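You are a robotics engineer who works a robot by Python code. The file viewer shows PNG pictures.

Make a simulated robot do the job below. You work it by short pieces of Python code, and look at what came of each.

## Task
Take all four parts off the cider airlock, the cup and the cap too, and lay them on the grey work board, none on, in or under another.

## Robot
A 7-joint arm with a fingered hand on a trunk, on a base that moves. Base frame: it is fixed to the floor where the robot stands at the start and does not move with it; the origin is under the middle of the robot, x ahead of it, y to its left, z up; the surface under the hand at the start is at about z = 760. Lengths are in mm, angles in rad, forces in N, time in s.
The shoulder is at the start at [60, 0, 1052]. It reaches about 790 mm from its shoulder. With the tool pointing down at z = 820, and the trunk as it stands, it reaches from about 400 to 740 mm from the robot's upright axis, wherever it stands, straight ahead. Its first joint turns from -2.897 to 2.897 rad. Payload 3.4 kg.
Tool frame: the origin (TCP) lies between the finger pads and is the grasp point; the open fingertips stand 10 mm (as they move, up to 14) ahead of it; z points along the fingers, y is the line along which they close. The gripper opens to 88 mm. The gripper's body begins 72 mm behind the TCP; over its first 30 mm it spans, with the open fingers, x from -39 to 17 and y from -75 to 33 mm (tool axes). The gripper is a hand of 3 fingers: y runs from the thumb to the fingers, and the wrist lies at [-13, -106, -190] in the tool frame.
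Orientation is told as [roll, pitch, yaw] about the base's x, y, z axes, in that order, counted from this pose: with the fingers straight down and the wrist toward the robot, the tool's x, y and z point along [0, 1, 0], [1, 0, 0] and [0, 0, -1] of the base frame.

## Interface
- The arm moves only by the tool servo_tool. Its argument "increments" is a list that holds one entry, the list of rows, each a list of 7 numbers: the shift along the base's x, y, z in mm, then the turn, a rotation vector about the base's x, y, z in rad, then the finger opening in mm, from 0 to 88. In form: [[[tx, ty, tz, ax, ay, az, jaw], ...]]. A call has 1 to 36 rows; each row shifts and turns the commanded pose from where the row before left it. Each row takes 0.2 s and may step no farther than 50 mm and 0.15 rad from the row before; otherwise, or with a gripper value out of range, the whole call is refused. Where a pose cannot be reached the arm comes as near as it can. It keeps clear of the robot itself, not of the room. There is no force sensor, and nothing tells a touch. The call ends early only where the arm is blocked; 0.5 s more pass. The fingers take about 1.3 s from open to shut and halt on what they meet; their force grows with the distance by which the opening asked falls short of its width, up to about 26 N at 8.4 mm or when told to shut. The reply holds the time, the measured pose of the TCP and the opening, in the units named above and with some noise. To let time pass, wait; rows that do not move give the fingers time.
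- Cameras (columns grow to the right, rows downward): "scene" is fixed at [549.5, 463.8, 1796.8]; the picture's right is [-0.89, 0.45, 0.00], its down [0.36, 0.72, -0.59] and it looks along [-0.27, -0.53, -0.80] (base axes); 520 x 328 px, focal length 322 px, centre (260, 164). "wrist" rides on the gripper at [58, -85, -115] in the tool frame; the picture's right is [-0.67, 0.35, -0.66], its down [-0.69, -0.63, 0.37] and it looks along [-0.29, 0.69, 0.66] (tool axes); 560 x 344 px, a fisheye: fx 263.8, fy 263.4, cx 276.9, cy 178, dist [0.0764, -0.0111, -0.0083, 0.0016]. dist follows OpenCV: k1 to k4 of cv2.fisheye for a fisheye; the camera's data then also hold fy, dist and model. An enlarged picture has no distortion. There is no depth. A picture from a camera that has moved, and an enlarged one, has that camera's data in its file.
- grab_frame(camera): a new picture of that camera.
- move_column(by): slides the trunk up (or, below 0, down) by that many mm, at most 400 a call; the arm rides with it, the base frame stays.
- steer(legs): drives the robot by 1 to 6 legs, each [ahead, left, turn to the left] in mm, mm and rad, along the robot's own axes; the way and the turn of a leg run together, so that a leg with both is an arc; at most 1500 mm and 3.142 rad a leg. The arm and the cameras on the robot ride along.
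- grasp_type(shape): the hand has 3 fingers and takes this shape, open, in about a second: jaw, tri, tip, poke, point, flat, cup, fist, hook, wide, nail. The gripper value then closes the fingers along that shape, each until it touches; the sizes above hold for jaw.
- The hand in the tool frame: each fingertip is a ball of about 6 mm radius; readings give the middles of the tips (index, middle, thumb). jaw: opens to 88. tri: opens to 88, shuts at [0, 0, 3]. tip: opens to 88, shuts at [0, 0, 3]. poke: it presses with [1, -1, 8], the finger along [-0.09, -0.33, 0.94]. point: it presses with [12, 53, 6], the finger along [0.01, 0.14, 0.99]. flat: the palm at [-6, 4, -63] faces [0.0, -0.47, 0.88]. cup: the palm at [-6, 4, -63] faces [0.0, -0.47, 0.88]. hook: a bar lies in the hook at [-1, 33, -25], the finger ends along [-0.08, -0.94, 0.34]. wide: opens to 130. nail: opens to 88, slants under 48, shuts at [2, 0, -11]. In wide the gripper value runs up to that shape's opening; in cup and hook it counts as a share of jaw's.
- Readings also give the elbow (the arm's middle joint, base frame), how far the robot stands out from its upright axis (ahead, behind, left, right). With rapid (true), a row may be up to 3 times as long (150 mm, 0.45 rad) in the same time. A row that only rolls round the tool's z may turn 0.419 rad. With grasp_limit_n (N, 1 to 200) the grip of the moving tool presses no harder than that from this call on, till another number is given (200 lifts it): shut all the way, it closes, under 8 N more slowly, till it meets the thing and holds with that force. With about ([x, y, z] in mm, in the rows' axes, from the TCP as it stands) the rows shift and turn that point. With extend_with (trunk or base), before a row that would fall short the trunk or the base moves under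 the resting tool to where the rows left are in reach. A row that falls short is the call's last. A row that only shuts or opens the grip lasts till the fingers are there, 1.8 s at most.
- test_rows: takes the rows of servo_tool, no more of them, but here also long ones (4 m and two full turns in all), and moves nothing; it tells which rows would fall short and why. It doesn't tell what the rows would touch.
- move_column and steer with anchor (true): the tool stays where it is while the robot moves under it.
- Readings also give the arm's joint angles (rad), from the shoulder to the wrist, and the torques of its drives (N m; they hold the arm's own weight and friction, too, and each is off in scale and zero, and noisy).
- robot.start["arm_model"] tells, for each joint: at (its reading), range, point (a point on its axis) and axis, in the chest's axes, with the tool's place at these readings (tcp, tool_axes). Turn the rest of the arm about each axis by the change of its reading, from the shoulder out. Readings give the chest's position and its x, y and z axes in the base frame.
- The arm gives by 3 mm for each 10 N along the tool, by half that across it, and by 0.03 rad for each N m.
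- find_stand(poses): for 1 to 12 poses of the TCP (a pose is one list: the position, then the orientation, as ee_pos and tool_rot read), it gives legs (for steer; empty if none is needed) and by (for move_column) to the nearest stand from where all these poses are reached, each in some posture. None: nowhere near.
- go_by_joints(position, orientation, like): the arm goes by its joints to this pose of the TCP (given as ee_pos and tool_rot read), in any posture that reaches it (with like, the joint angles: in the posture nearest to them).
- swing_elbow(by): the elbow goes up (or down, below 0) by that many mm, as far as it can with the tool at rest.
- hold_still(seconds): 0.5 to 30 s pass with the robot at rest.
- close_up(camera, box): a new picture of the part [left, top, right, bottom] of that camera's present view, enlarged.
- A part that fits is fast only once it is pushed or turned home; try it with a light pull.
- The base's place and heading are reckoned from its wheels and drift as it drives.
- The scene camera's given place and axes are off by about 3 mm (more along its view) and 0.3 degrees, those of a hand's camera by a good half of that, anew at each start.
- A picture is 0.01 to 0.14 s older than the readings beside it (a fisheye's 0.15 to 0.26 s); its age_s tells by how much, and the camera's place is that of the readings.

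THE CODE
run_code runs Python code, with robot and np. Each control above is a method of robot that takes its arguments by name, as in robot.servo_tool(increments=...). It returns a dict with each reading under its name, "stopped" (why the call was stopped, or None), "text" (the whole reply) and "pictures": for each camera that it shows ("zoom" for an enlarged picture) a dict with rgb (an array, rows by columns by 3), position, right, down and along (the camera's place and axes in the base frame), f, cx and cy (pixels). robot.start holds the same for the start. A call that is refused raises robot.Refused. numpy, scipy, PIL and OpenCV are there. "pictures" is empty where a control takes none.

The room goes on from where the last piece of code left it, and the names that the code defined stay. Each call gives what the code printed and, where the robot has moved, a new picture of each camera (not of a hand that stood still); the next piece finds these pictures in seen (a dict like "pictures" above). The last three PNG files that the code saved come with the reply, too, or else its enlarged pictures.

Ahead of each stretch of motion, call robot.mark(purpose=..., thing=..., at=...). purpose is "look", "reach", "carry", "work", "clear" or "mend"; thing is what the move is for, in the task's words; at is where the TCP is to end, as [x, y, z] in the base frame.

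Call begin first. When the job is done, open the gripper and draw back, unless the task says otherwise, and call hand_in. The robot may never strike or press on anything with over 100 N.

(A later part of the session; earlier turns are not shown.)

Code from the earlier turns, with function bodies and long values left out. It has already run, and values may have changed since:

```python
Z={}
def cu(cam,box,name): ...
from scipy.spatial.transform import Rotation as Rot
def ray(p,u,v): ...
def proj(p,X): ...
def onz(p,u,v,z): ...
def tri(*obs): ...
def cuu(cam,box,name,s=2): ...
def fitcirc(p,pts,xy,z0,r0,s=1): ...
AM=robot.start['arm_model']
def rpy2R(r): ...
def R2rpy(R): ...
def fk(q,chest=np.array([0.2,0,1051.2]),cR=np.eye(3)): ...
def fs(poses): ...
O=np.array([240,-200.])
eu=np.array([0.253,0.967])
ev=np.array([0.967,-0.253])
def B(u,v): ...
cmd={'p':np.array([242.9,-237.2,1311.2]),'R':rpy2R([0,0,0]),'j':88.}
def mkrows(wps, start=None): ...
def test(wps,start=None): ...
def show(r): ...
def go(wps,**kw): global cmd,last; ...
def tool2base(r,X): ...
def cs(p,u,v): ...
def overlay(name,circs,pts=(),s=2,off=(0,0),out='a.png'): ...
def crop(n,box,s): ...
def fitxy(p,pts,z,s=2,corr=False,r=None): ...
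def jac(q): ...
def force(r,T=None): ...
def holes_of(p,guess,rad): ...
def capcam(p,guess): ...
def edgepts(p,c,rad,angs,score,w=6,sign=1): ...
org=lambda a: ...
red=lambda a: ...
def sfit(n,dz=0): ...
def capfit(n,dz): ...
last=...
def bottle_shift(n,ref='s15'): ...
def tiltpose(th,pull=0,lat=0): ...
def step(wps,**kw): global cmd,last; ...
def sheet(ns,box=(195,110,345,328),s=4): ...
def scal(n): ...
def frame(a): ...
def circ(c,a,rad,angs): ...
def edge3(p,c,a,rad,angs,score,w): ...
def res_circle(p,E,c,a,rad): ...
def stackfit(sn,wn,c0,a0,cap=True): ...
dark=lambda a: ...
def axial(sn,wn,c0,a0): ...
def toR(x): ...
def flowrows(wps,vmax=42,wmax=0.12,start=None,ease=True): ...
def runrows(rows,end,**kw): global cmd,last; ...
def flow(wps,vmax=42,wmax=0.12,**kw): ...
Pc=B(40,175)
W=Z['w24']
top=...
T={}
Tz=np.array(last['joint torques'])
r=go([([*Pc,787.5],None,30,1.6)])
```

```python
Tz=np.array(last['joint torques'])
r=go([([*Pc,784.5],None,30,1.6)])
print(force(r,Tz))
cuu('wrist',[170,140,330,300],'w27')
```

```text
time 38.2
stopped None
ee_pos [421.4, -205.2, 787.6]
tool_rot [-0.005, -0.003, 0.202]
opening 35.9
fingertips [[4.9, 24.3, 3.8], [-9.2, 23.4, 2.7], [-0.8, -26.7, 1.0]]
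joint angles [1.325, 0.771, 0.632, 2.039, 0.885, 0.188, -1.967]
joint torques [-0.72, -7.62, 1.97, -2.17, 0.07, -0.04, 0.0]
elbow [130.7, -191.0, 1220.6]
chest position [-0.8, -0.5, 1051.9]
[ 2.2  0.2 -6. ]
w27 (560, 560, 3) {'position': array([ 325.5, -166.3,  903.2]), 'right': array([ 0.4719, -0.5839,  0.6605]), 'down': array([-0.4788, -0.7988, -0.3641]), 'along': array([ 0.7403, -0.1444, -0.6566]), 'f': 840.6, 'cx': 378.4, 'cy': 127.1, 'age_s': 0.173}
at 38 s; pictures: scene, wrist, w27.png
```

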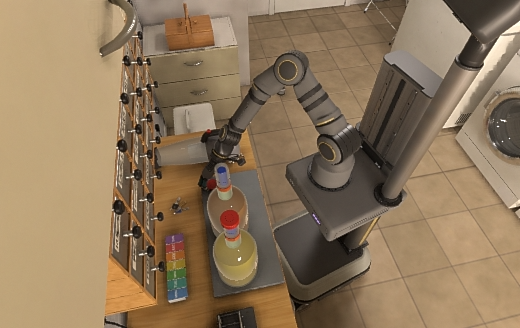

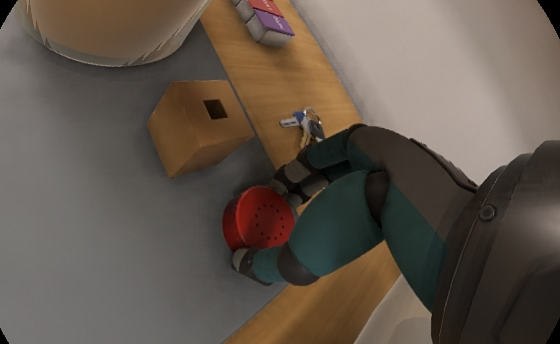

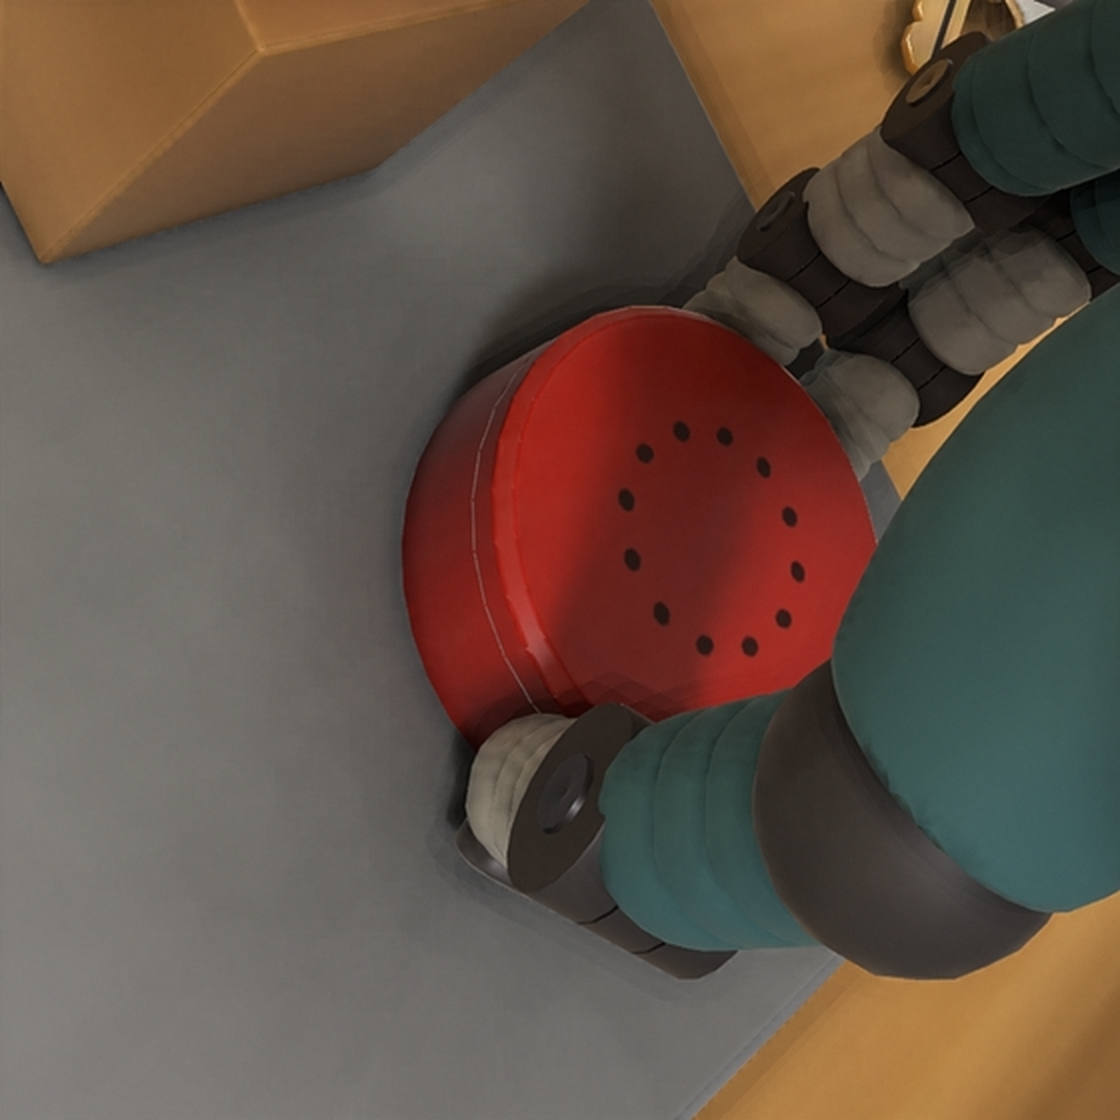

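```python
AX=np.array([425.0,-25.3])
def t2(wps,start=None):
    rows,_=mkrows([(w[0],w[1],w[2],400,0.7) for w in wps],start)
    return robot.test_rows(increments=[rows])['text'].split('\nfingertips')[0][:230]
for yaw in(-0.25,0,0.3):
  for p_ in(0,0.3):
    g=[np.pi/2+p_,0,yaw];Rg2=rpy2R(g);G=np.array([*AX,1080.])
    pre=G-70*Rg2[:,2]
    base=[([*Pc,900],None,60),([410,-170,1020],[0.8,0,(yaw+0.2)/2],70),(pre,g,70),(G,g,70),(G+[0,0,50],g,30)]
    print(yaw,p_,'grasp:',t2(base))
    for (uv,yw,pt) in[((90,60),-0.25,0),((90,60),-0.25,0.3),((90,60),0.1,0.3),((80,80),0.4,0.2),((80,80),0.7,0.0)]:
        P=B(*uv)
        print('    pour',uv,yw,pt,t2(base+[([390,-140,1100],[1.2,0,yaw],30),([*P,900],[p_+0.2,pt,yw],30),([*P,800],[p_,pt,yw],30),([*P,820],[p_-0.75,pt,yw],30)]))
```

```text
-0.25 0 grasp: every row is in reach
    pour (90, 60) -0.25 0 would fall short: row 10, 11, 12, 13 (row 10: joint 4 at its end (1 is at the shoulder); short by 25.0 mm and 0.122 rad; the last pose is in reach with the trunk moved by -250.0 mm; with extend_with the robot looks for a place fro
    pour (90, 60) -0.25 0.3 every row is in reach
    pour (90, 60) 0.1 0.3 would fall short: row 12, 13 (row 12: joint 4 at its end (1 is at the shoulder); short by 3.0 mm and 0.087 rad; the last pose is in reach with the trunk moved by -200.0 mm; with extend_with the robot looks for a place from which t
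    pour (80, 80) 0.4 0.2 would fall short: row 13 (row 13: joint 4 at its end (1 is at the shoulder); short by 11.0 mm and 0.384 rad; the last pose is in reach with the trunk moved by -250.0 mm; with extend_with the robot looks for a place from which the 
    pour (80, 80) 0.7 0.0 would fall short: row 13 (row 13: joint 4 at its end (1 is at the shoulder); short by 9.0 mm and 0.332 rad; the last pose is in reach with the trunk moved by -250.0 mm; with extend_with the robot looks for a place from which the r
-0.25 0.3 grasp: every row is in reach
    pour (90, 60) -0.25 0 would fall short: row 11, 12 (row 11: joint 4 at its end (1 is at the shoulder); short by 11.0 mm and 0.367 rad; the last pose is in reach with the trunk moved by -400.0 mm; with extend_with the robot looks for a place from which 
    pour (90, 60) -0.25 0.3 every row is in reach
    pour (90, 60) 0.1 0.3 would fall short: row 13 (row 13: joint 4 at its end (1 is at the shoulder); short by 5.0 mm and 0.157 rad; the last pose is in reach with the trunk moved by -150.0 mm; with extend_with the robot looks for a place from which the r
    pour (80, 80) 0.4 0.2 would fall short: row 13 (row 13: joint 4 at its end (1 is at the shoulder); short by 3.0 mm and 0.105 rad; the last pose is in reach with the trunk moved by -150.0 mm; with extend_with the robot looks for a place from which the r
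    pour (80, 80) 0.7 0.0 would fall short: row 13 (row 13: joint 4 at its end (1 is at the shoulder); short by 2.0 mm and 0.052 rad; the last pose is in reach with the trunk moved by 50.0 mm; with extend_with the robot looks for a place from which the row
0 0 grasp: every row is in reach
    pour (90, 60) -0.25 0 would fall short: row 10, 11, 12, 13 (row 10: joint 4 at its end (1 is at the shoulder); short by 19.0 mm and 0.087 rad; the last pose is in reach with the trunk moved by -250.0 mm; with extend_with the robot looks for a place fro
    pour (90, 60) -0.25 0.3 every row is in reach
    pour (90, 60) 0.1 0.3 would fall short: row 12, 13 (row 12: joint 4 at its end (1 is at the shoulder); short by 3.0 mm and 0.087 rad; the last pose is in reach with the trunk moved by -200.0 mm; with extend_with the robot looks for a place from which t
    pour (80, 80) 0.4 0.2 would fall short: row 13 (row 13: joint 4 at its end (1 is at the shoulder); short by 11.0 mm and 0.384 rad; the last pose is in reach with the trunk moved by -250.0 mm; with extend_with the robot looks for a place from which the 
    pour (80, 80) 0.7 0.0 would fall short: row 13 (row 13: joint 4 at its end (1 is at the shoulder); short by 9.0 mm and 0.332 rad; the last pose is in reach with the trunk moved by -350.0 mm; with extend_with the robot looks for a place from which the r
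0 0.3 grasp: every row is in reach
    pour (90, 60) -0.25 0 would fall short: row 11, 12, 13 (row 11: joint 4 at its end (1 is at the shoulder); short by 36.0 mm and 0.07 rad; the last pose is in reach with the trunk moved by -400.0 mm; with extend_with the robot looks for a place from whi
    pour (90, 60) -0.25 0.3 every row is in reach
    pour (90, 60) 0.1 0.3 would fall short: row 13 (row 13: joint 4 at its end (1 is at the shoulder); short by 5.0 mm and 0.157 rad; the last pose is in reach with the trunk moved by -150.0 mm; with extend_with the robot looks for a place from which the r
    pour (80, 80) 0.4 0.2 would fall short: row 13 (row 13: joint 4 at its end (1 is at the shoulder); short by 3.0 mm and 0.105 rad; the last pose is in reach with the trunk moved by -150.0 mm; with extend_with the robot looks for a place from which the r
    pour (80, 80) 0.7 0.0 would fall short: row 13 (row 13: joint 4 at its end (1 is at the shoulder); short by 2.0 mm and 0.052 rad; the last pose is in reach with the trunk moved by 50.0 mm; with extend_with the robot looks for a place from which the row
0.3 0 grasp: every row is in reach
    pour (90, 60) -0.25 0 would fall short: row 10, 11, 12, 13 (row 10: joint 4 at its end (1 is at the shoulder); short by 17.0 mm and 0.087 rad; the last pose is in reach with the trunk moved by -250.0 mm; with extend_with the robot looks for a place fro
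    pour (90, 60) -0.25 0.3 every row is in reach
    pour (90, 60) 0.1 0.3 would fall short: row 12, 13 (row 12: joint 4 at its end (1 is at the shoulder); short by 3.0 mm and 0.087 rad; the last pose is in reach with the trunk moved by -200.0 mm; with extend_with the robot looks for a place from which t
    pour (80, 80) 0.4 0.2 would fall short: row 13 (row 13: joint 4 at its end (1 is at the shoulder); short by 11.0 mm and 0.384 rad; the last pose is in reach with the trunk moved by -250.0 mm; with extend_with the robot looks for a place from which the 
    pour (80, 80) 0.7 0.0 would fall short: row 13 (row 13: joint 4 at its end (1 is at the shoulder); short by 9.0 mm and 0.332 rad; the last pose is in reach with the trunk moved by -350.0 mm; with extend_with the robot looks for a place from which the r
0.3 0.3 grasp: every row is in reach
    pour (90, 60) -0.25 0 would fall short: row 11, 12, 13 (row 11: joint 4 at its end (1 is at the shoulder); short by 36.0 mm and 0.07 rad; the last pose is in reach with the trunk moved by -400.0 mm; with extend_with the robot looks for a place from whi
    pour (90, 60) -0.25 0.3 every row is in reach
    pour (90, 60) 0.1 0.3 would fall short: row 13 (row 13: joint 4 at its end (1 is at the shoulder); short by 5.0 mm and 0.157 rad; the last pose is in reach with the trunk moved by -150.0 mm; with extend_with the robot looks for a place from which the r
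    pour (80, 80) 0.4 0.2 would fall short: row 13 (row 13: joint 4 at its end (1 is at the shoulder); short by 3.0 mm and 0.105 rad; the last pose is in reach with the trunk moved by -150.0 mm; with extend_with the robot looks for a place from which the r
    pour (80, 80) 0.7 0.0 would fall short: row 13 (row 13: joint 4 at its end (1 is at the shoulder); short by 2.0 mm and 0.052 rad; the last pose is in reach with the trunk moved by 50.0 mm; with extend_with the robot looks for a place from which the row
at 38 s; pictures: scene, wrist
```

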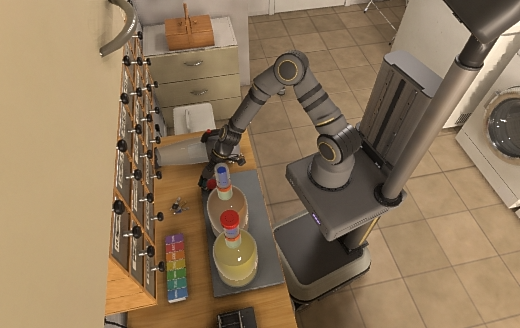

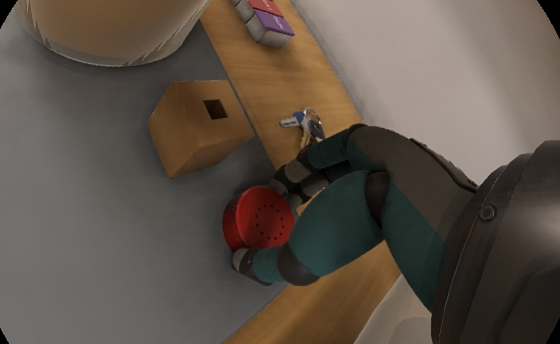

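```python
def ik(P,R,q0,chest=np.array([0,0,1051.5]),it=60):
    q=np.array(q0,float);lo,hi=np.array(AM['range']).T
    for k in range(it):
        p,Rr,_=fk(q,chest);e=np.r_[(np.array(P)-p)/1000,0.25*Rot.from_matrix(R@Rr.T).as_rotvec()]
        if np.linalg.norm(e)<2e-4:break
        J=jac(q);J[3:]*=0.25
        q=np.clip(q+J.T@np.linalg.solve(J@J.T+1e-4*np.eye(6),e),lo,hi)
    return q,np.linalg.norm(e)*1000
def trace(wps,q0=None,start=None):
    q=np.array(q0 if q0 is not None else last['joint angles']);st=dict(start or cmd)
    for w in wps:
        rows,end=mkrows([(w[0],w[1],w[2],40,0.15)],st);p,R=st['p'].copy(),st['R'].copy()
        for r_ in rows:
            p=p+r_[:3];R=Rot.from_rotvec(r_[3:6]).as_matrix()@R;q,e=ik(p,R,q)
        st=end;pts=fk(q)[2];print('  ',p.round(),q.round(2),round(e,1),'elbow',pts[3].round(),'wrist',pts[5].round())
for yaw,p_ in((0,0.0),(0,0.3),(-0.25,0.2),(0.3,0.2)):
    g=[np.pi/2+p_,0,yaw];Rg2=rpy2R(g);G=np.array([*AX,1080.])
    pre=G-70*Rg2[:,2]
    base=[([*Pc,900],None,60),([410,-170,1020],[0.8,0,(yaw+0.2)/2],70),(pre,g,70),(G,g,70),(G+[0,0,50],g,30)]
    for (uv,yw,pt) in[((90,60),1.31,0),((90,60),1.0,0),((90,60),1.6,0)]:
        P=B(*uv)
        w=base+[([390,-140,1080],[1.2,0,0.6],30),([*P,900],[p_+0.3,pt,yw],30),([*P,800],[p_,pt,yw],30),([*P,820],[p_-0.75,pt,yw],30),([*P,816],[p_-1.57,pt,yw],30),([*P,890],[p_-1.57,pt,yw],30)]
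        print(yaw,p_,'pour',uv,yw,pt,t2(w))
    if p_==0.3: trace(w)
```

```text
0 0.0 pour (90, 60) 1.31 0 would fall short: row 15, 16, 17 (row 15: the arm would meet the robot's body; short by 1.0 mm and 0.157 rad; another posture of the arm reaches the last pose; with extend_with the robot looks for a place from which the rows are i
0 0.0 pour (90, 60) 1.0 0 would fall short: row 14, 15, 16, 17 (row 14: joint 4 at its end (1 is at the shoulder); short by 7.0 mm and 0.262 rad; the last pose is in reach with the trunk moved by -450.0 mm; with extend_with the robot looks for a place from
0 0.0 pour (90, 60) 1.6 0 would fall short: row 16, 17 (row 16: the arm would meet the robot's body; short by 2.0 mm and 0.454 rad; another posture of the arm reaches the last pose; with extend_with the robot looks for a place from which the rows are in re
0 0.3 pour (90, 60) 1.31 0 would fall short: row 16, 17 (row 16: the arm would meet the robot's body; short by 2.0 mm and 0.279 rad; the last pose is in reach with the trunk moved by 50.0 mm; with extend_with the robot looks for a place from which the rows 
0 0.3 pour (90, 60) 1.0 0 would fall short: row 15, 16, 17 (row 15: joint 4 at its end (1 is at the shoulder); short by 2.0 mm and 0.384 rad; the last pose is in reach with the trunk moved by -400.0 mm; with extend_with the robot looks for a place from whi
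0 0.3 pour (90, 60) 1.6 0 would fall short: row 16, 17 (row 16: the arm would meet the robot's body; short by 1.0 mm and 0.14 rad; another posture of the arm reaches the last pose; with extend_with the robot looks for a place from which the rows are in rea
   [ 419. -206.  900.] [ 1.2   0.34  0.49  2.07  0.8   0.51 -1.62] 0.0 elbow [ 118. -102. 1287.] wrist [ 318. -239. 1090.]
   [ 410. -170. 1020.] [ 1.24  0.43  0.42  1.73  0.83  1.31 -1.02] 0.0 elbow [ 118. -126. 1275.] wrist [ 319. -325. 1143.]
   [ 425.  -92. 1059.] [ 1.3   0.74  0.56  1.96  1.34  1.57 -0.8 ] 0.0 elbow [ 130. -185. 1225.] wrist [ 319. -270.  991.]
   [ 425.  -25. 1080.] [ 1.29  0.59  0.67  2.17  1.48  1.49 -0.88] 0.0 elbow [ 128. -154. 1254.] wrist [ 319. -203. 1011.]
   [ 425.  -25. 1130.] [ 1.34  0.41  0.73  2.18  1.56  1.54 -0.74] 0.0 elbow [ 112. -119. 1280.] wrist [ 319. -203. 1061.]
   [ 390. -140. 1080.] [ 1.16  0.76  0.57  1.29  0.69  1.89 -0.75] 0.0 elbow [ 159. -176. 1220.] wrist [ 405. -350. 1137.]
   [ 321. -128.  900.] [ 1.04  0.8   0.65  1.62 -0.05  1.62 -1.73] 0.0 elbow [ 184. -167. 1213.] wrist [ 442. -231. 1049.]
   [ 321. -128.  800.] [ 1.15  0.89  0.65  1.8  -0.12  1.19 -1.97] 0.0 elbow [ 170. -193. 1193.] wrist [ 392. -232.  977.]
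   [ 321. -128.  820.] [ 1.84  0.81  1.    2.26  0.06  0.72 -2.7 ] 0.0 elbow [  35. -202. 1217.] wrist [ 253. -236.  996.]
   [ 321. -128.  816.] [ 2.65  1.87  1.03  2.28 -0.75  0.91 -3.  ] 0.2 elbow [-140. -141.  958.] wrist [ 147. -239.  884.]
   [ 321. -128.  890.] [ 2.67  1.78  1.25  2.42 -0.65  0.92 -2.83] 0.0 elbow [-149. -143.  986.] wrist [ 147. -239.  958.]
-0.25 0.2 pour (90, 60) 1.31 0 would fall short: row 16, 17 (row 16: the arm would meet the robot's body; short by 2.0 mm and 0.367 rad; the last pose is in reach with the trunk moved by 50.0 mm; with extend_with the robot looks for a place from which the rows 
-0.25 0.2 pour (90, 60) 1.0 0 would fall short: row 14, 15, 16, 17 (row 14: joint 4 at its end (1 is at the shoulder); short by 3.0 mm and 0.07 rad; the last pose is in reach with the trunk moved by -400.0 mm; with extend_with the robot looks for a place from 
-0.25 0.2 pour (90, 60) 1.6 0 would fall short: row 16, 17 (row 16: the arm would meet the robot's body; short by 1.0 mm and 0.244 rad; another posture of the arm reaches the last pose; with extend_with the robot looks for a place from which the rows are in re
0.3 0.2 pour (90, 60) 1.31 0 would fall short: row 15, 16 (row 15: the arm would meet the robot's body; short by 2.0 mm and 0.367 rad; the last pose is in reach with the trunk moved by 50.0 mm; with extend_with the robot looks for a place from which the rows 
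0.3 0.2 pour (90, 60) 1.0 0 would fall short: row 13, 14, 15, 16 (row 13: joint 4 at its end (1 is at the shoulder); short by 3.0 mm and 0.07 rad; the last pose is in reach with the trunk moved by -400.0 mm; with extend_with the robot looks for a place from 
0.3 0.2 pour (90, 60) 1.6 0 would fall short: row 15, 16 (row 15: the arm would meet the robot's body; short by 1.0 mm and 0.244 rad; another posture of the arm reaches the last pose; with extend_with the robot looks for a place from which the rows are in re
at 38 s; pictures: scene, wrist
```

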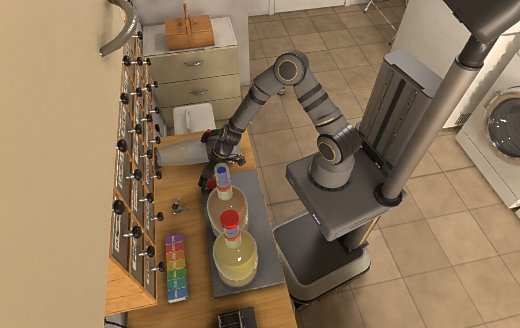

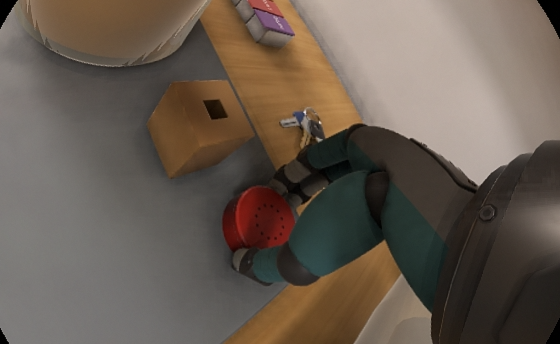

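```python
PG=0.25
g=[np.pi/2+PG,0,0];Rb=rpy2R(g);G=np.array([*AX,1084.]);pre=G-55*Rb[:,2]
robot.mark(purpose='clear',thing='cap of the cider airlock',at=[float(Pc[0]),float(Pc[1]),830])
rows1,end1=mkrows([([*Pc,786.5],None,46),([*Pc,787.5],None,56),(None,None,56),([*Pc,797],None,58,10)])
wps=[([*Pc,850],None,62),([415,-195,960],[0.35,0,0.15],68),([418,-160,1040],[1.15,0,0.05],70),(pre-[0,30,4],[np.pi/2+PG-0.1,0,0],70),(pre,g,70)]
rows2,end2,_=flowrows(wps,start=end1)
t=robot.test_rows(increments=[rows1+rows2])['text'];print(len(rows1+rows2),t)
if t.startswith('every'):
    r=runrows(rows1,end1)
    robot.mark(purpose='reach',thing='body of the cider airlock',at=[float(x) for x in G])
    r=runrows(rows2,end2)
    cuu('scene',[195,140,255,205],'s33',3)
```

```text
23 every row is in reach
fingertips at the last pose, as now bent (base frame): [[450.0, -76.0, 1076.0], [449.0, -73.0, 1062.0], [400.0, -76.0, 1071.0]]
time 39.6
stopped None
ee_pos [421.2, -204.5, 795.7]
tool_rot [-0.005, -0.002, 0.203]
opening 57.8
fingertips [[5.0, 34.6, 3.9], [-8.5, 34.9, 2.7], [-0.1, -36.0, 2.2]]
joint angles [1.309, 0.73, 0.618, 2.047, 0.881, 0.215, -1.934]
joint torques [0.47, -9.61, 2.87, -2.54, 0.19, 0.27, -0.03]
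elbow [130.2, -181.6, 1228.7]
chest position [-0.3, -0.7, 1051.8]
time 43.8
stopped None
ee_pos [427.1, -77.5, 1070.3]
tool_rot [1.821, 0.002, 0.0]
opening 70.4
fingertips [[4.7, 40.6, 4.4], [-9.7, 40.2, 3.4], [-0.1, -41.8, 2.2]]
joint angles [1.311, 0.663, 0.599, 1.995, 1.356, 1.527, -0.796]
joint torques [-0.12, -9.34, 2.56, -2.73, 0.5, 0.49, -0.11]
elbow [123.4, -172.1, 1237.2]
chest position [-0.1, 1.1, 1051.6]
s33 (328, 520, 3) {'position': array([ 549.5,  463.8, 1796.8]), 'right': array([-0.8938,  0.4485,  0.    ]), 'down': array([ 0.361 ,  0.7193, -0.5936]), 'along': array([-0.2663, -0.5306, -0.8047]), 'f': 1626.6, 'cx': 436.6, 'cy': 121.1, 'age_s': 0.091}
at 44 s; pictures: scene, wrist, s33.png
```

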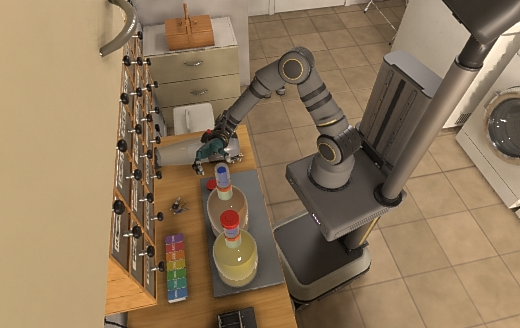

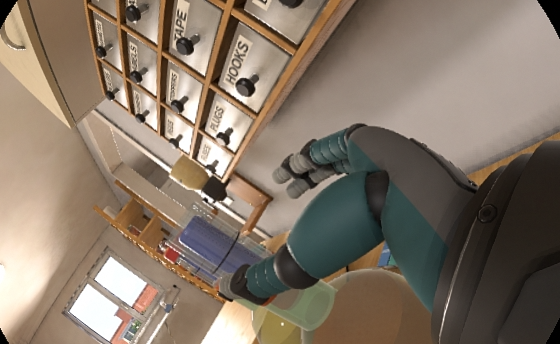

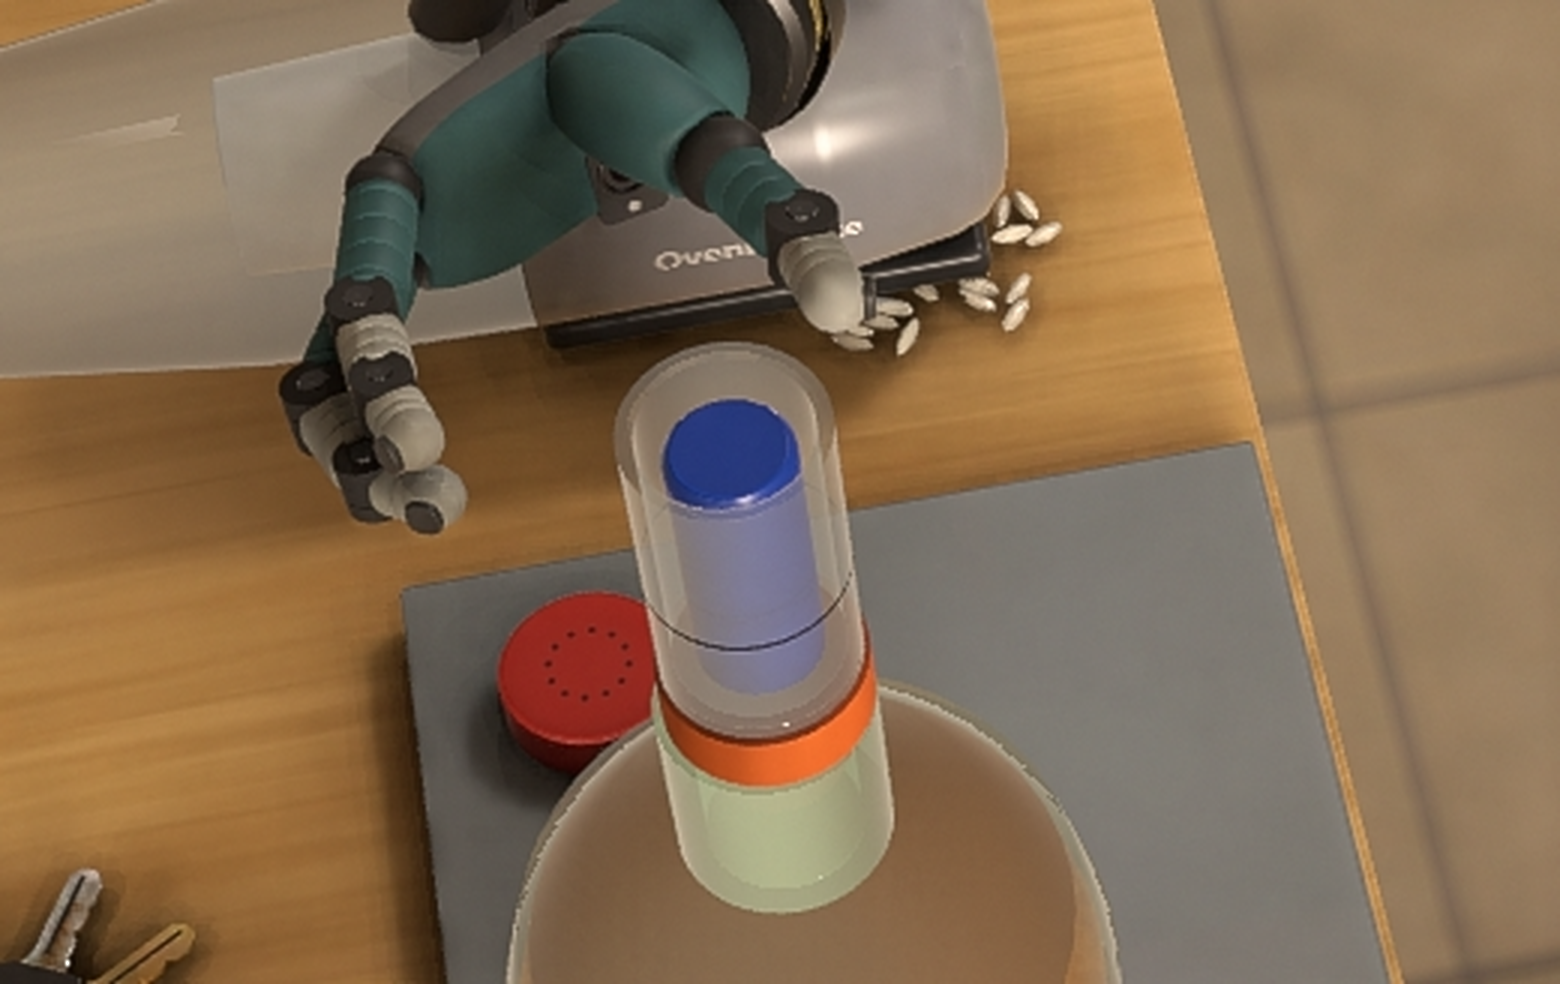

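```python
cuu('wrist',[150,180,345,340],'w28')
tips=tool2base(last,last['fingertips']);print(tips.round(1));print((proj(scal('s33'),tips)*3).round())
c=np.array([424.7,-25.3,0])
overlay('w28',[(c+[0,0,1116],19.3),(c+[0,0,1110],12),(c+[0,0,1077.5],19.3),(c+[0,0,1046],20.2),(c+[0,0,1033],20.2),([425.7,-24.8,989],21.2)],[(t,6) for t in tips])
```

```text
w28 (560, 560, 3) {'position': array([ 342.5, -204.5, 1098.9]), 'right': array([ 0.347 , -0.4698, -0.8117]), 'down': array([-0.6314,  0.523 , -0.5727]), 'along': array([ 0.6935,  0.7112, -0.1152]), 'f': 644.4, 'cx': 371.1, 'cy': 40.0, 'age_s': 0.199}
[[ 467.7  -74.4 1075.9]
 [ 467.3  -71.8 1061.7]
 [ 385.3  -75.3 1070.8]]
[[427. 451.]
 [445. 506.]
 [844. 303.]]
at 44 s; pictures: w28.png, a.png
```

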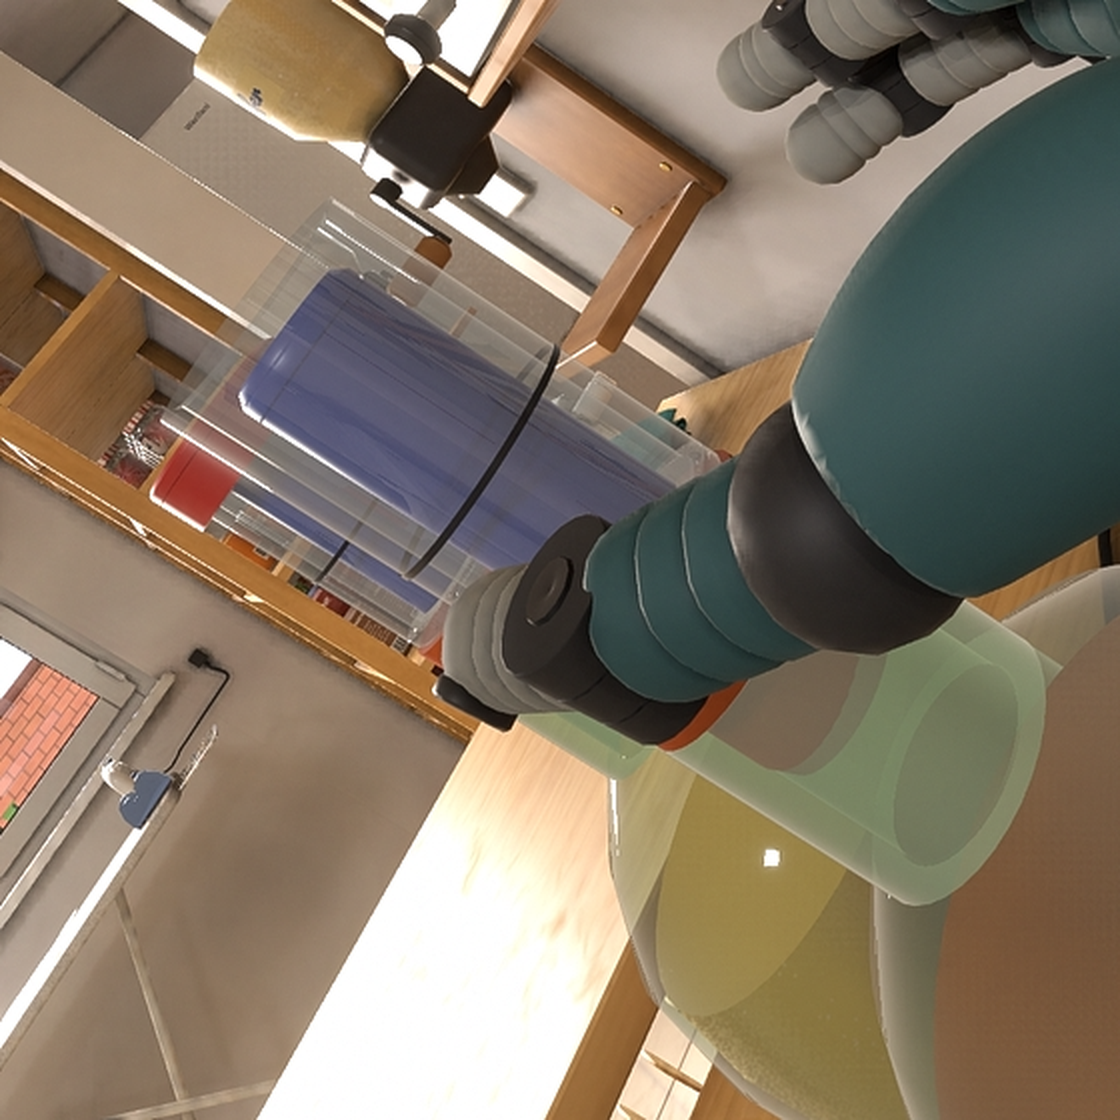

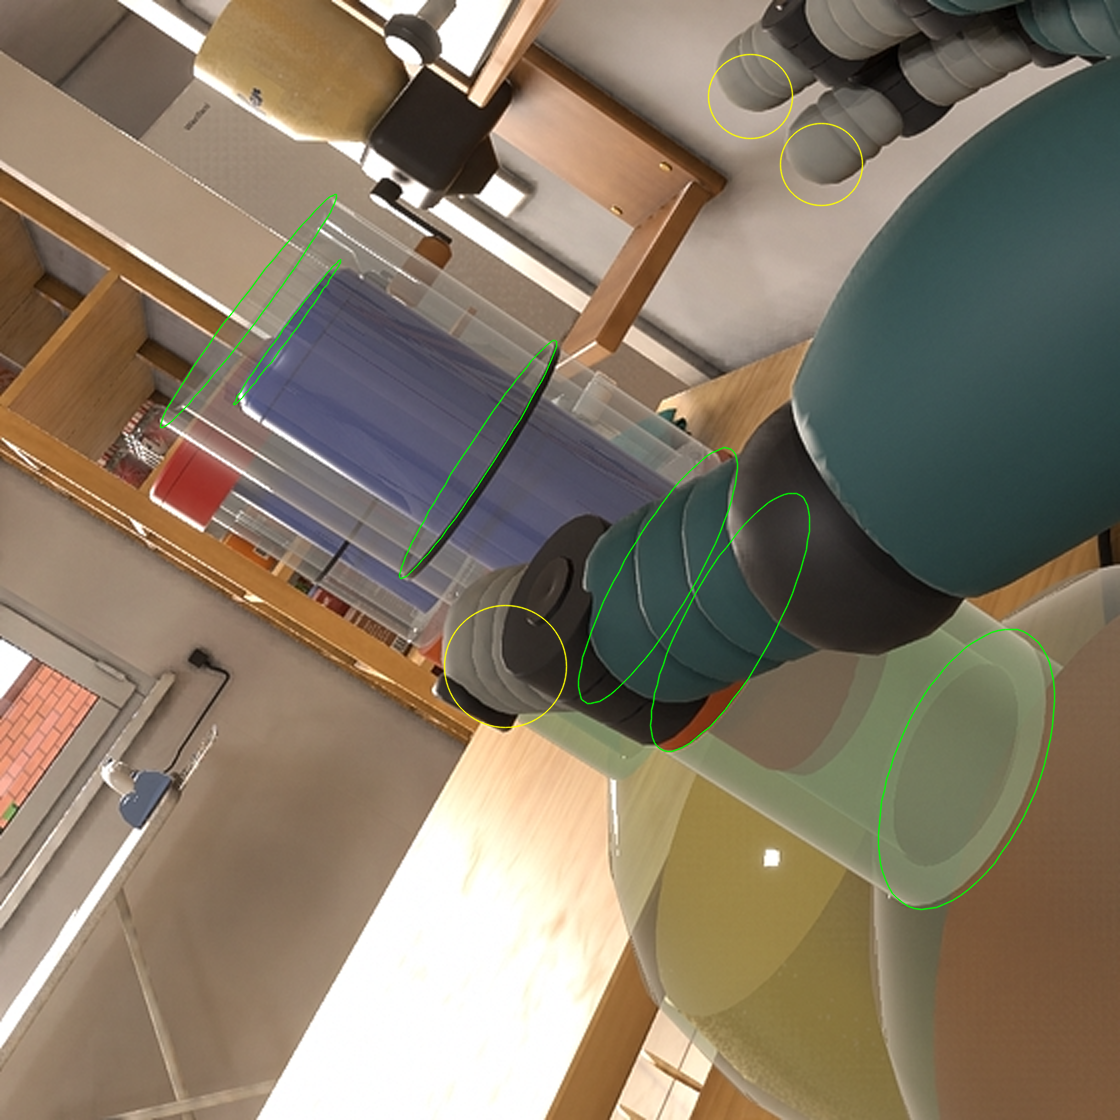

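```python
G=np.array([423.9,-25.8,1084.])-0.5*Rb[:,2]
r=go([(G-12*Rb[:,2],None,62,22),(G,None,54,6),(None,None,26),(None,None,26)],grasp_limit_n=18)
Tz=np.array(r['joint torques'])
cuu('wrist',[190,130,390,300],'w29')
cu('scene',[190,130,255,200],'s34');print(bottle_shift('s34'))
sheet(['s26','s34'])
```

```text
time 46.5
stopped None
ee_pos [424.1, -24.6, 1083.8]
tool_rot [1.819, 0.002, 0.0]
opening 30.4
fingertips [[5.5, 22.0, 2.9], [-9.4, 22.3, 2.7], [-0.2, -22.0, 2.3]]
joint angles [1.299, 0.543, 0.67, 2.159, 1.468, 1.48, -0.862]
joint torques [0.17, -7.55, 1.9, -3.01, 0.36, 0.42, -0.06]
elbow [123.2, -146.0, 1261.1]
chest position [-0.2, 1.2, 1051.5]
w29 (560, 560, 3) {'position': array([ 340.4, -153.8, 1113.7]), 'right': array([ 0.3476, -0.471 , -0.8108]), 'down': array([-0.6308,  0.5222, -0.5739]), 'along': array([ 0.6938,  0.7109, -0.1156]), 'f': 667.3, 'cx': 240.0, 'cy': 171.4, 'age_s': 0.17}
s34 (328, 520, 3) {'position': array([ 549.5,  463.8, 1796.8]), 'right': array([-0.8938,  0.4485,  0.    ]), 'down': array([ 0.361 ,  0.7193, -0.5936]), 'along': array([-0.2663, -0.5306, -0.8047]), 'f': 1510.4, 'cx': 435.7, 'cy': 159.3, 'age_s': 0.063}
[-0.    0.04]
at 46 s; pictures: scene, wrist, w29.png, s34.png, a.png
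```

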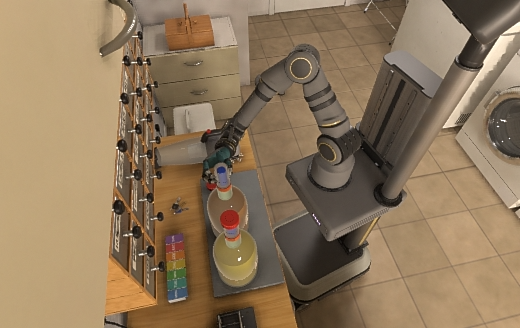

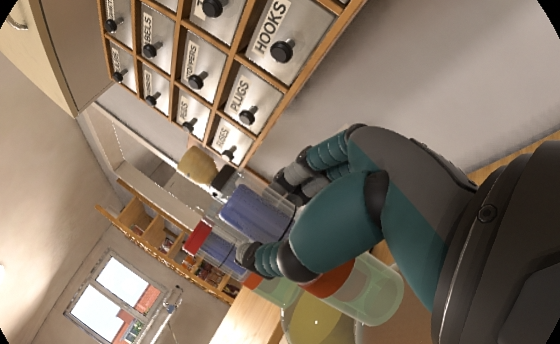

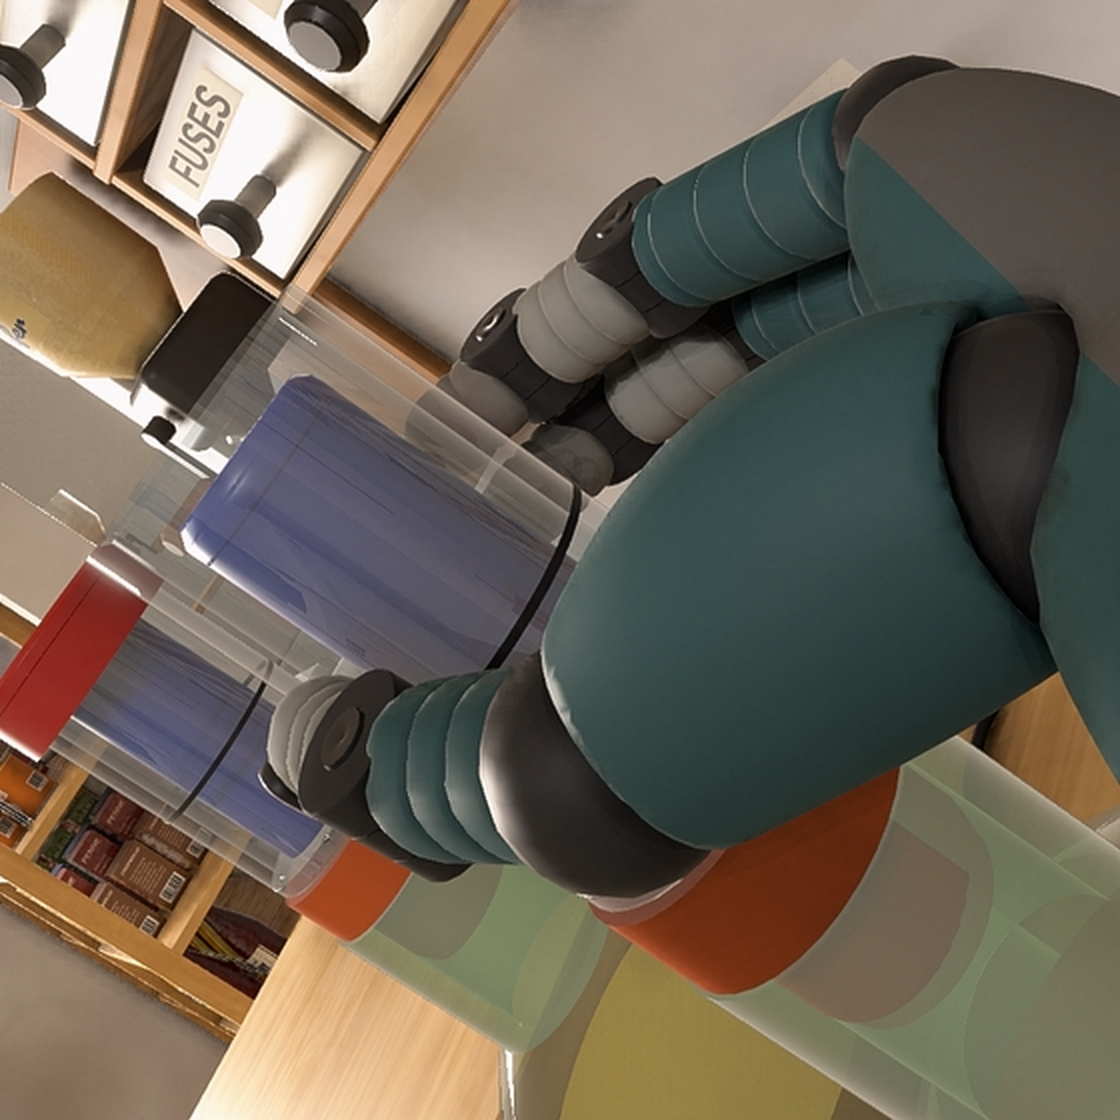

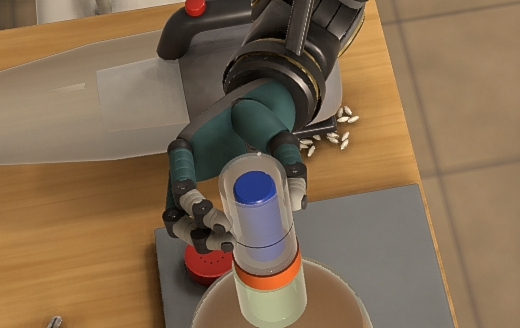

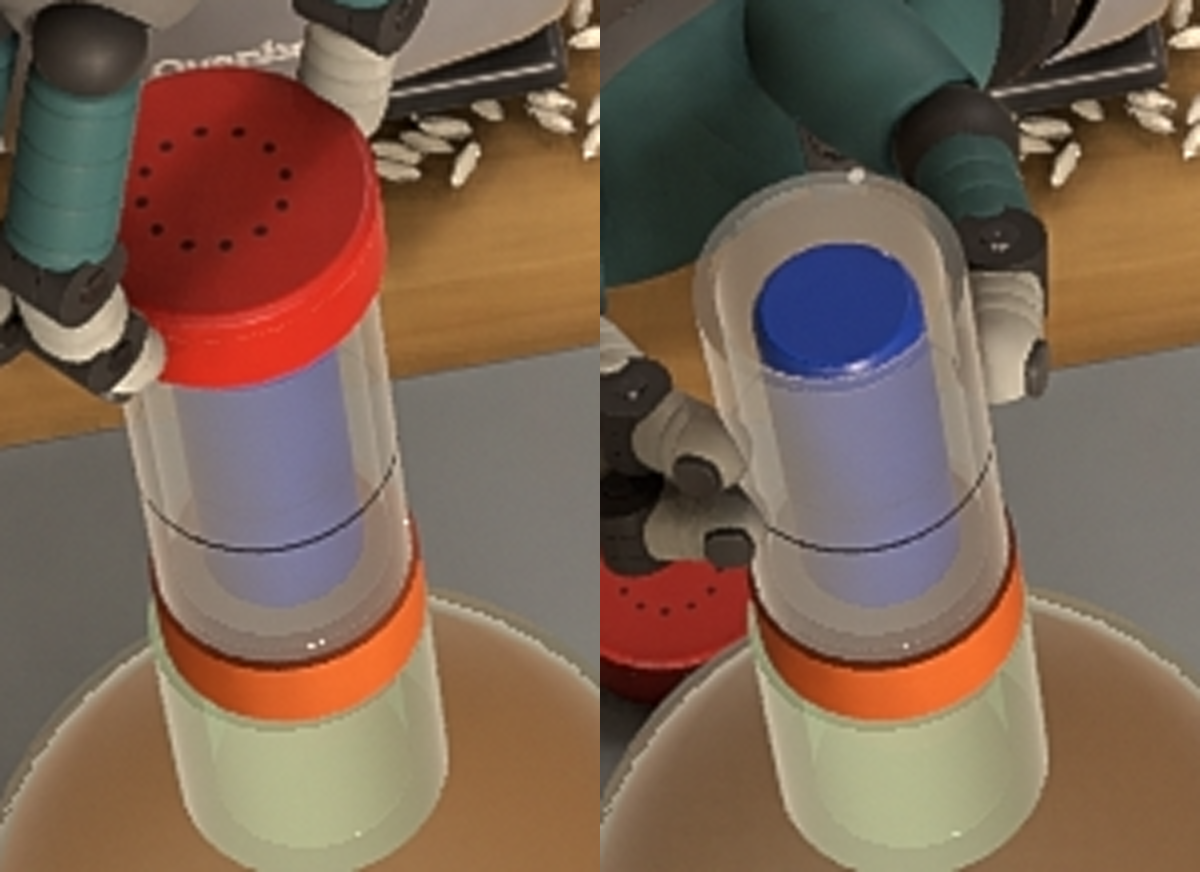

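```python
P0=G.copy();Rg=Rb.copy()
robot.mark(purpose='work',thing='body of the cider airlock',at=[float(x) for x in tiltpose(0.26,3,1.2)[0]])
print(t2([(*tiltpose(0.3,10,2),26)]))
n7=step([(*tiltpose(0.1,0,0),26,3,0.05),(*tiltpose(0.19,-1.0,0),26,3,0.05),(*tiltpose(0.255,-1.2,1.0),26,3,0.035)])
cuu('wrist',[190,130,420,344],'w30')
sheet(['s34','s24',n7])
```

```text
every row is in reach
s27 None cmd [ 409.6  -33.2 1085.6] ee [410.5, -31.6, 1086.0] [1.934, -0.225, -0.016] open 30.3 T [0.77, -7.7, 2.33, -2.12, -0.17, 1.18, -0.08] F [-5.5 -0.3  1.3] bottle [-0.19 -0.03]
w30 (560, 560, 3) {'position': array([ 323.3, -160.5, 1080.5]), 'right': array([ 0.5262, -0.3845, -0.7585]), 'down': array([-0.4893,  0.5925, -0.6399]), 'along': array([0.6954, 0.7079, 0.1237]), 'f': 533.2, 'cx': 203.1, 'cy': 125.8, 'age_s': 0.174}
at 48 s; pictures: scene, wrist, w30.png, a.png
```

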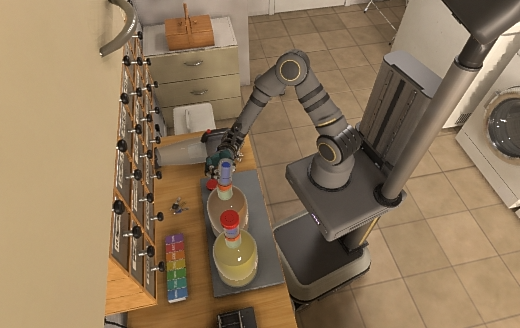

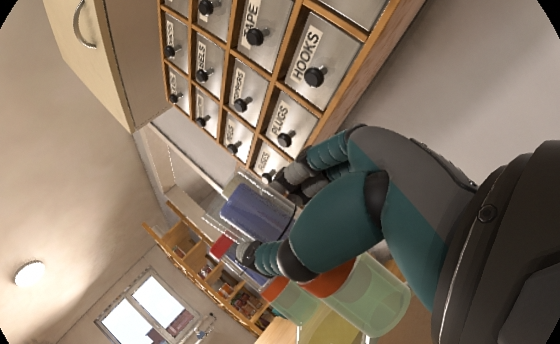

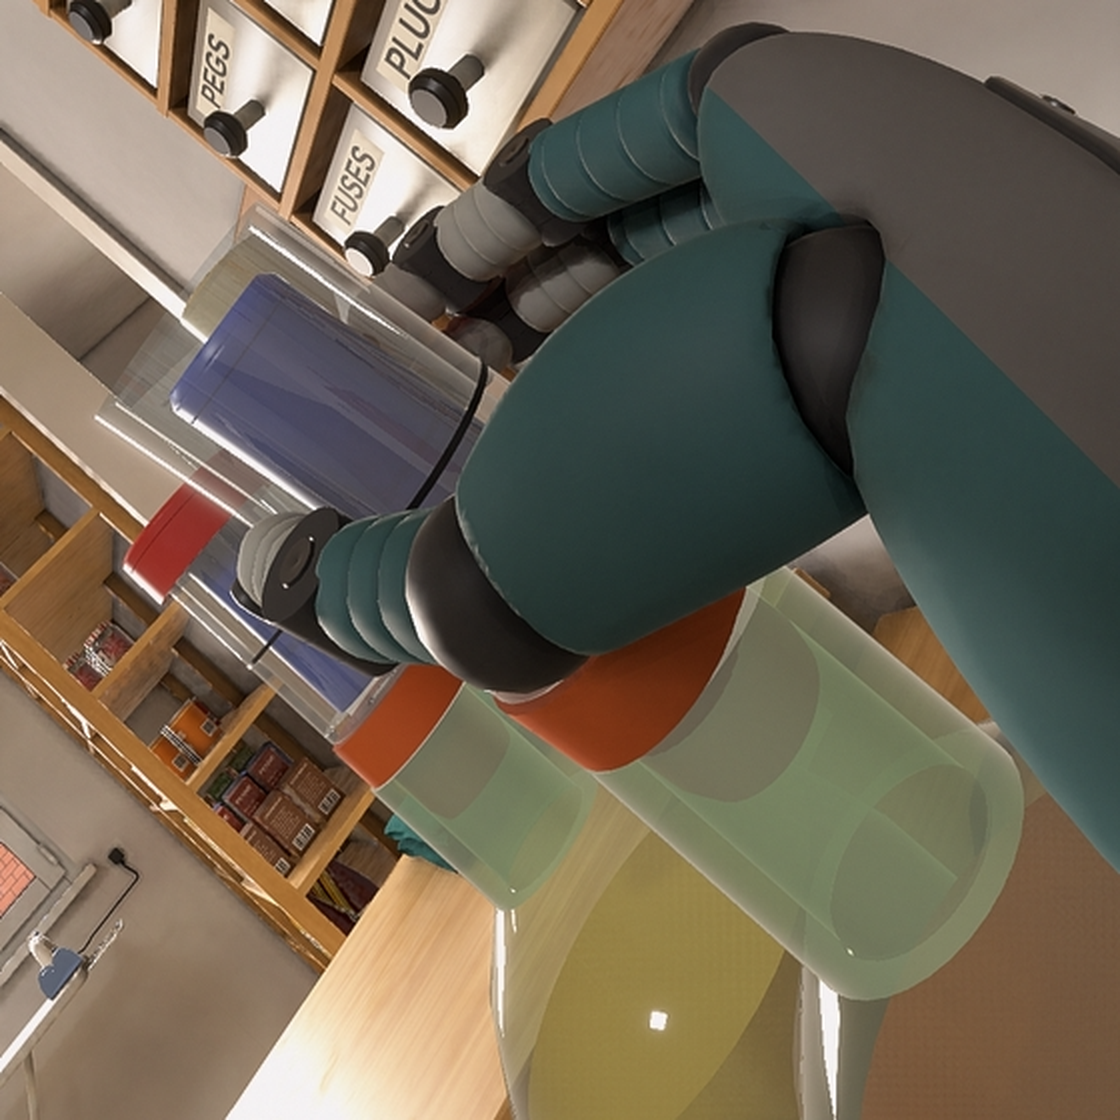

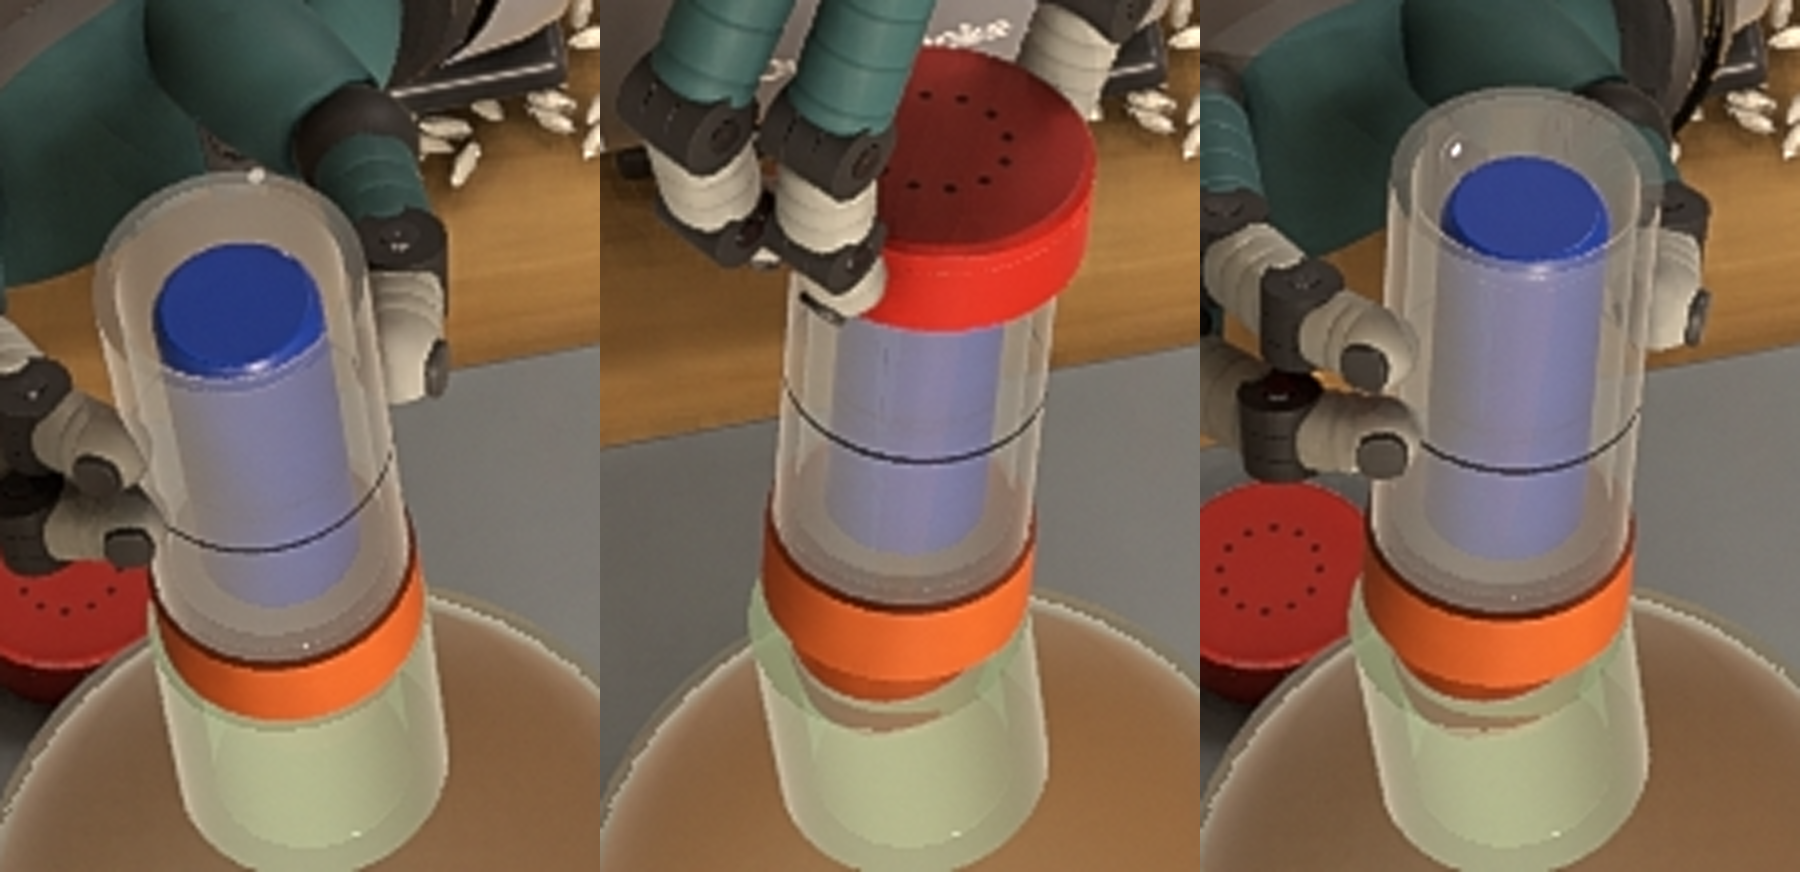

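```python
Tj=np.array(last['joint torques'])
n8=step([(*tiltpose(0.265,2.3,1.4),26,1.8)])
print(force(last,Tj))
cuu('wrist',[190,130,420,344],'w31')
sheet([n7,'s25',n8])
```

```text
s28 None cmd [ 407.9  -34.  1089. ] ee [410.0, -32.0, 1087.4] [1.937, -0.234, -0.016] open 30.3 T [1.3, -9.14, 3.13, -2.18, 0.38, 1.91, 0.03] F [-7.  -1.1  6.5] bottle [-0.6  -0.36]
[-1.5 -0.8  5.2]
w31 (560, 560, 3) {'position': array([ 322. , -160.9, 1081. ]), 'right': array([ 0.5315, -0.3822, -0.756 ]), 'down': array([-0.4849,  0.5945, -0.6414]), 'along': array([0.6946, 0.7075, 0.1306]), 'f': 533.2, 'cx': 203.1, 'cy': 125.8, 'age_s': 0.192}
at 49 s; pictures: scene, wrist, w31.png, a.png
```

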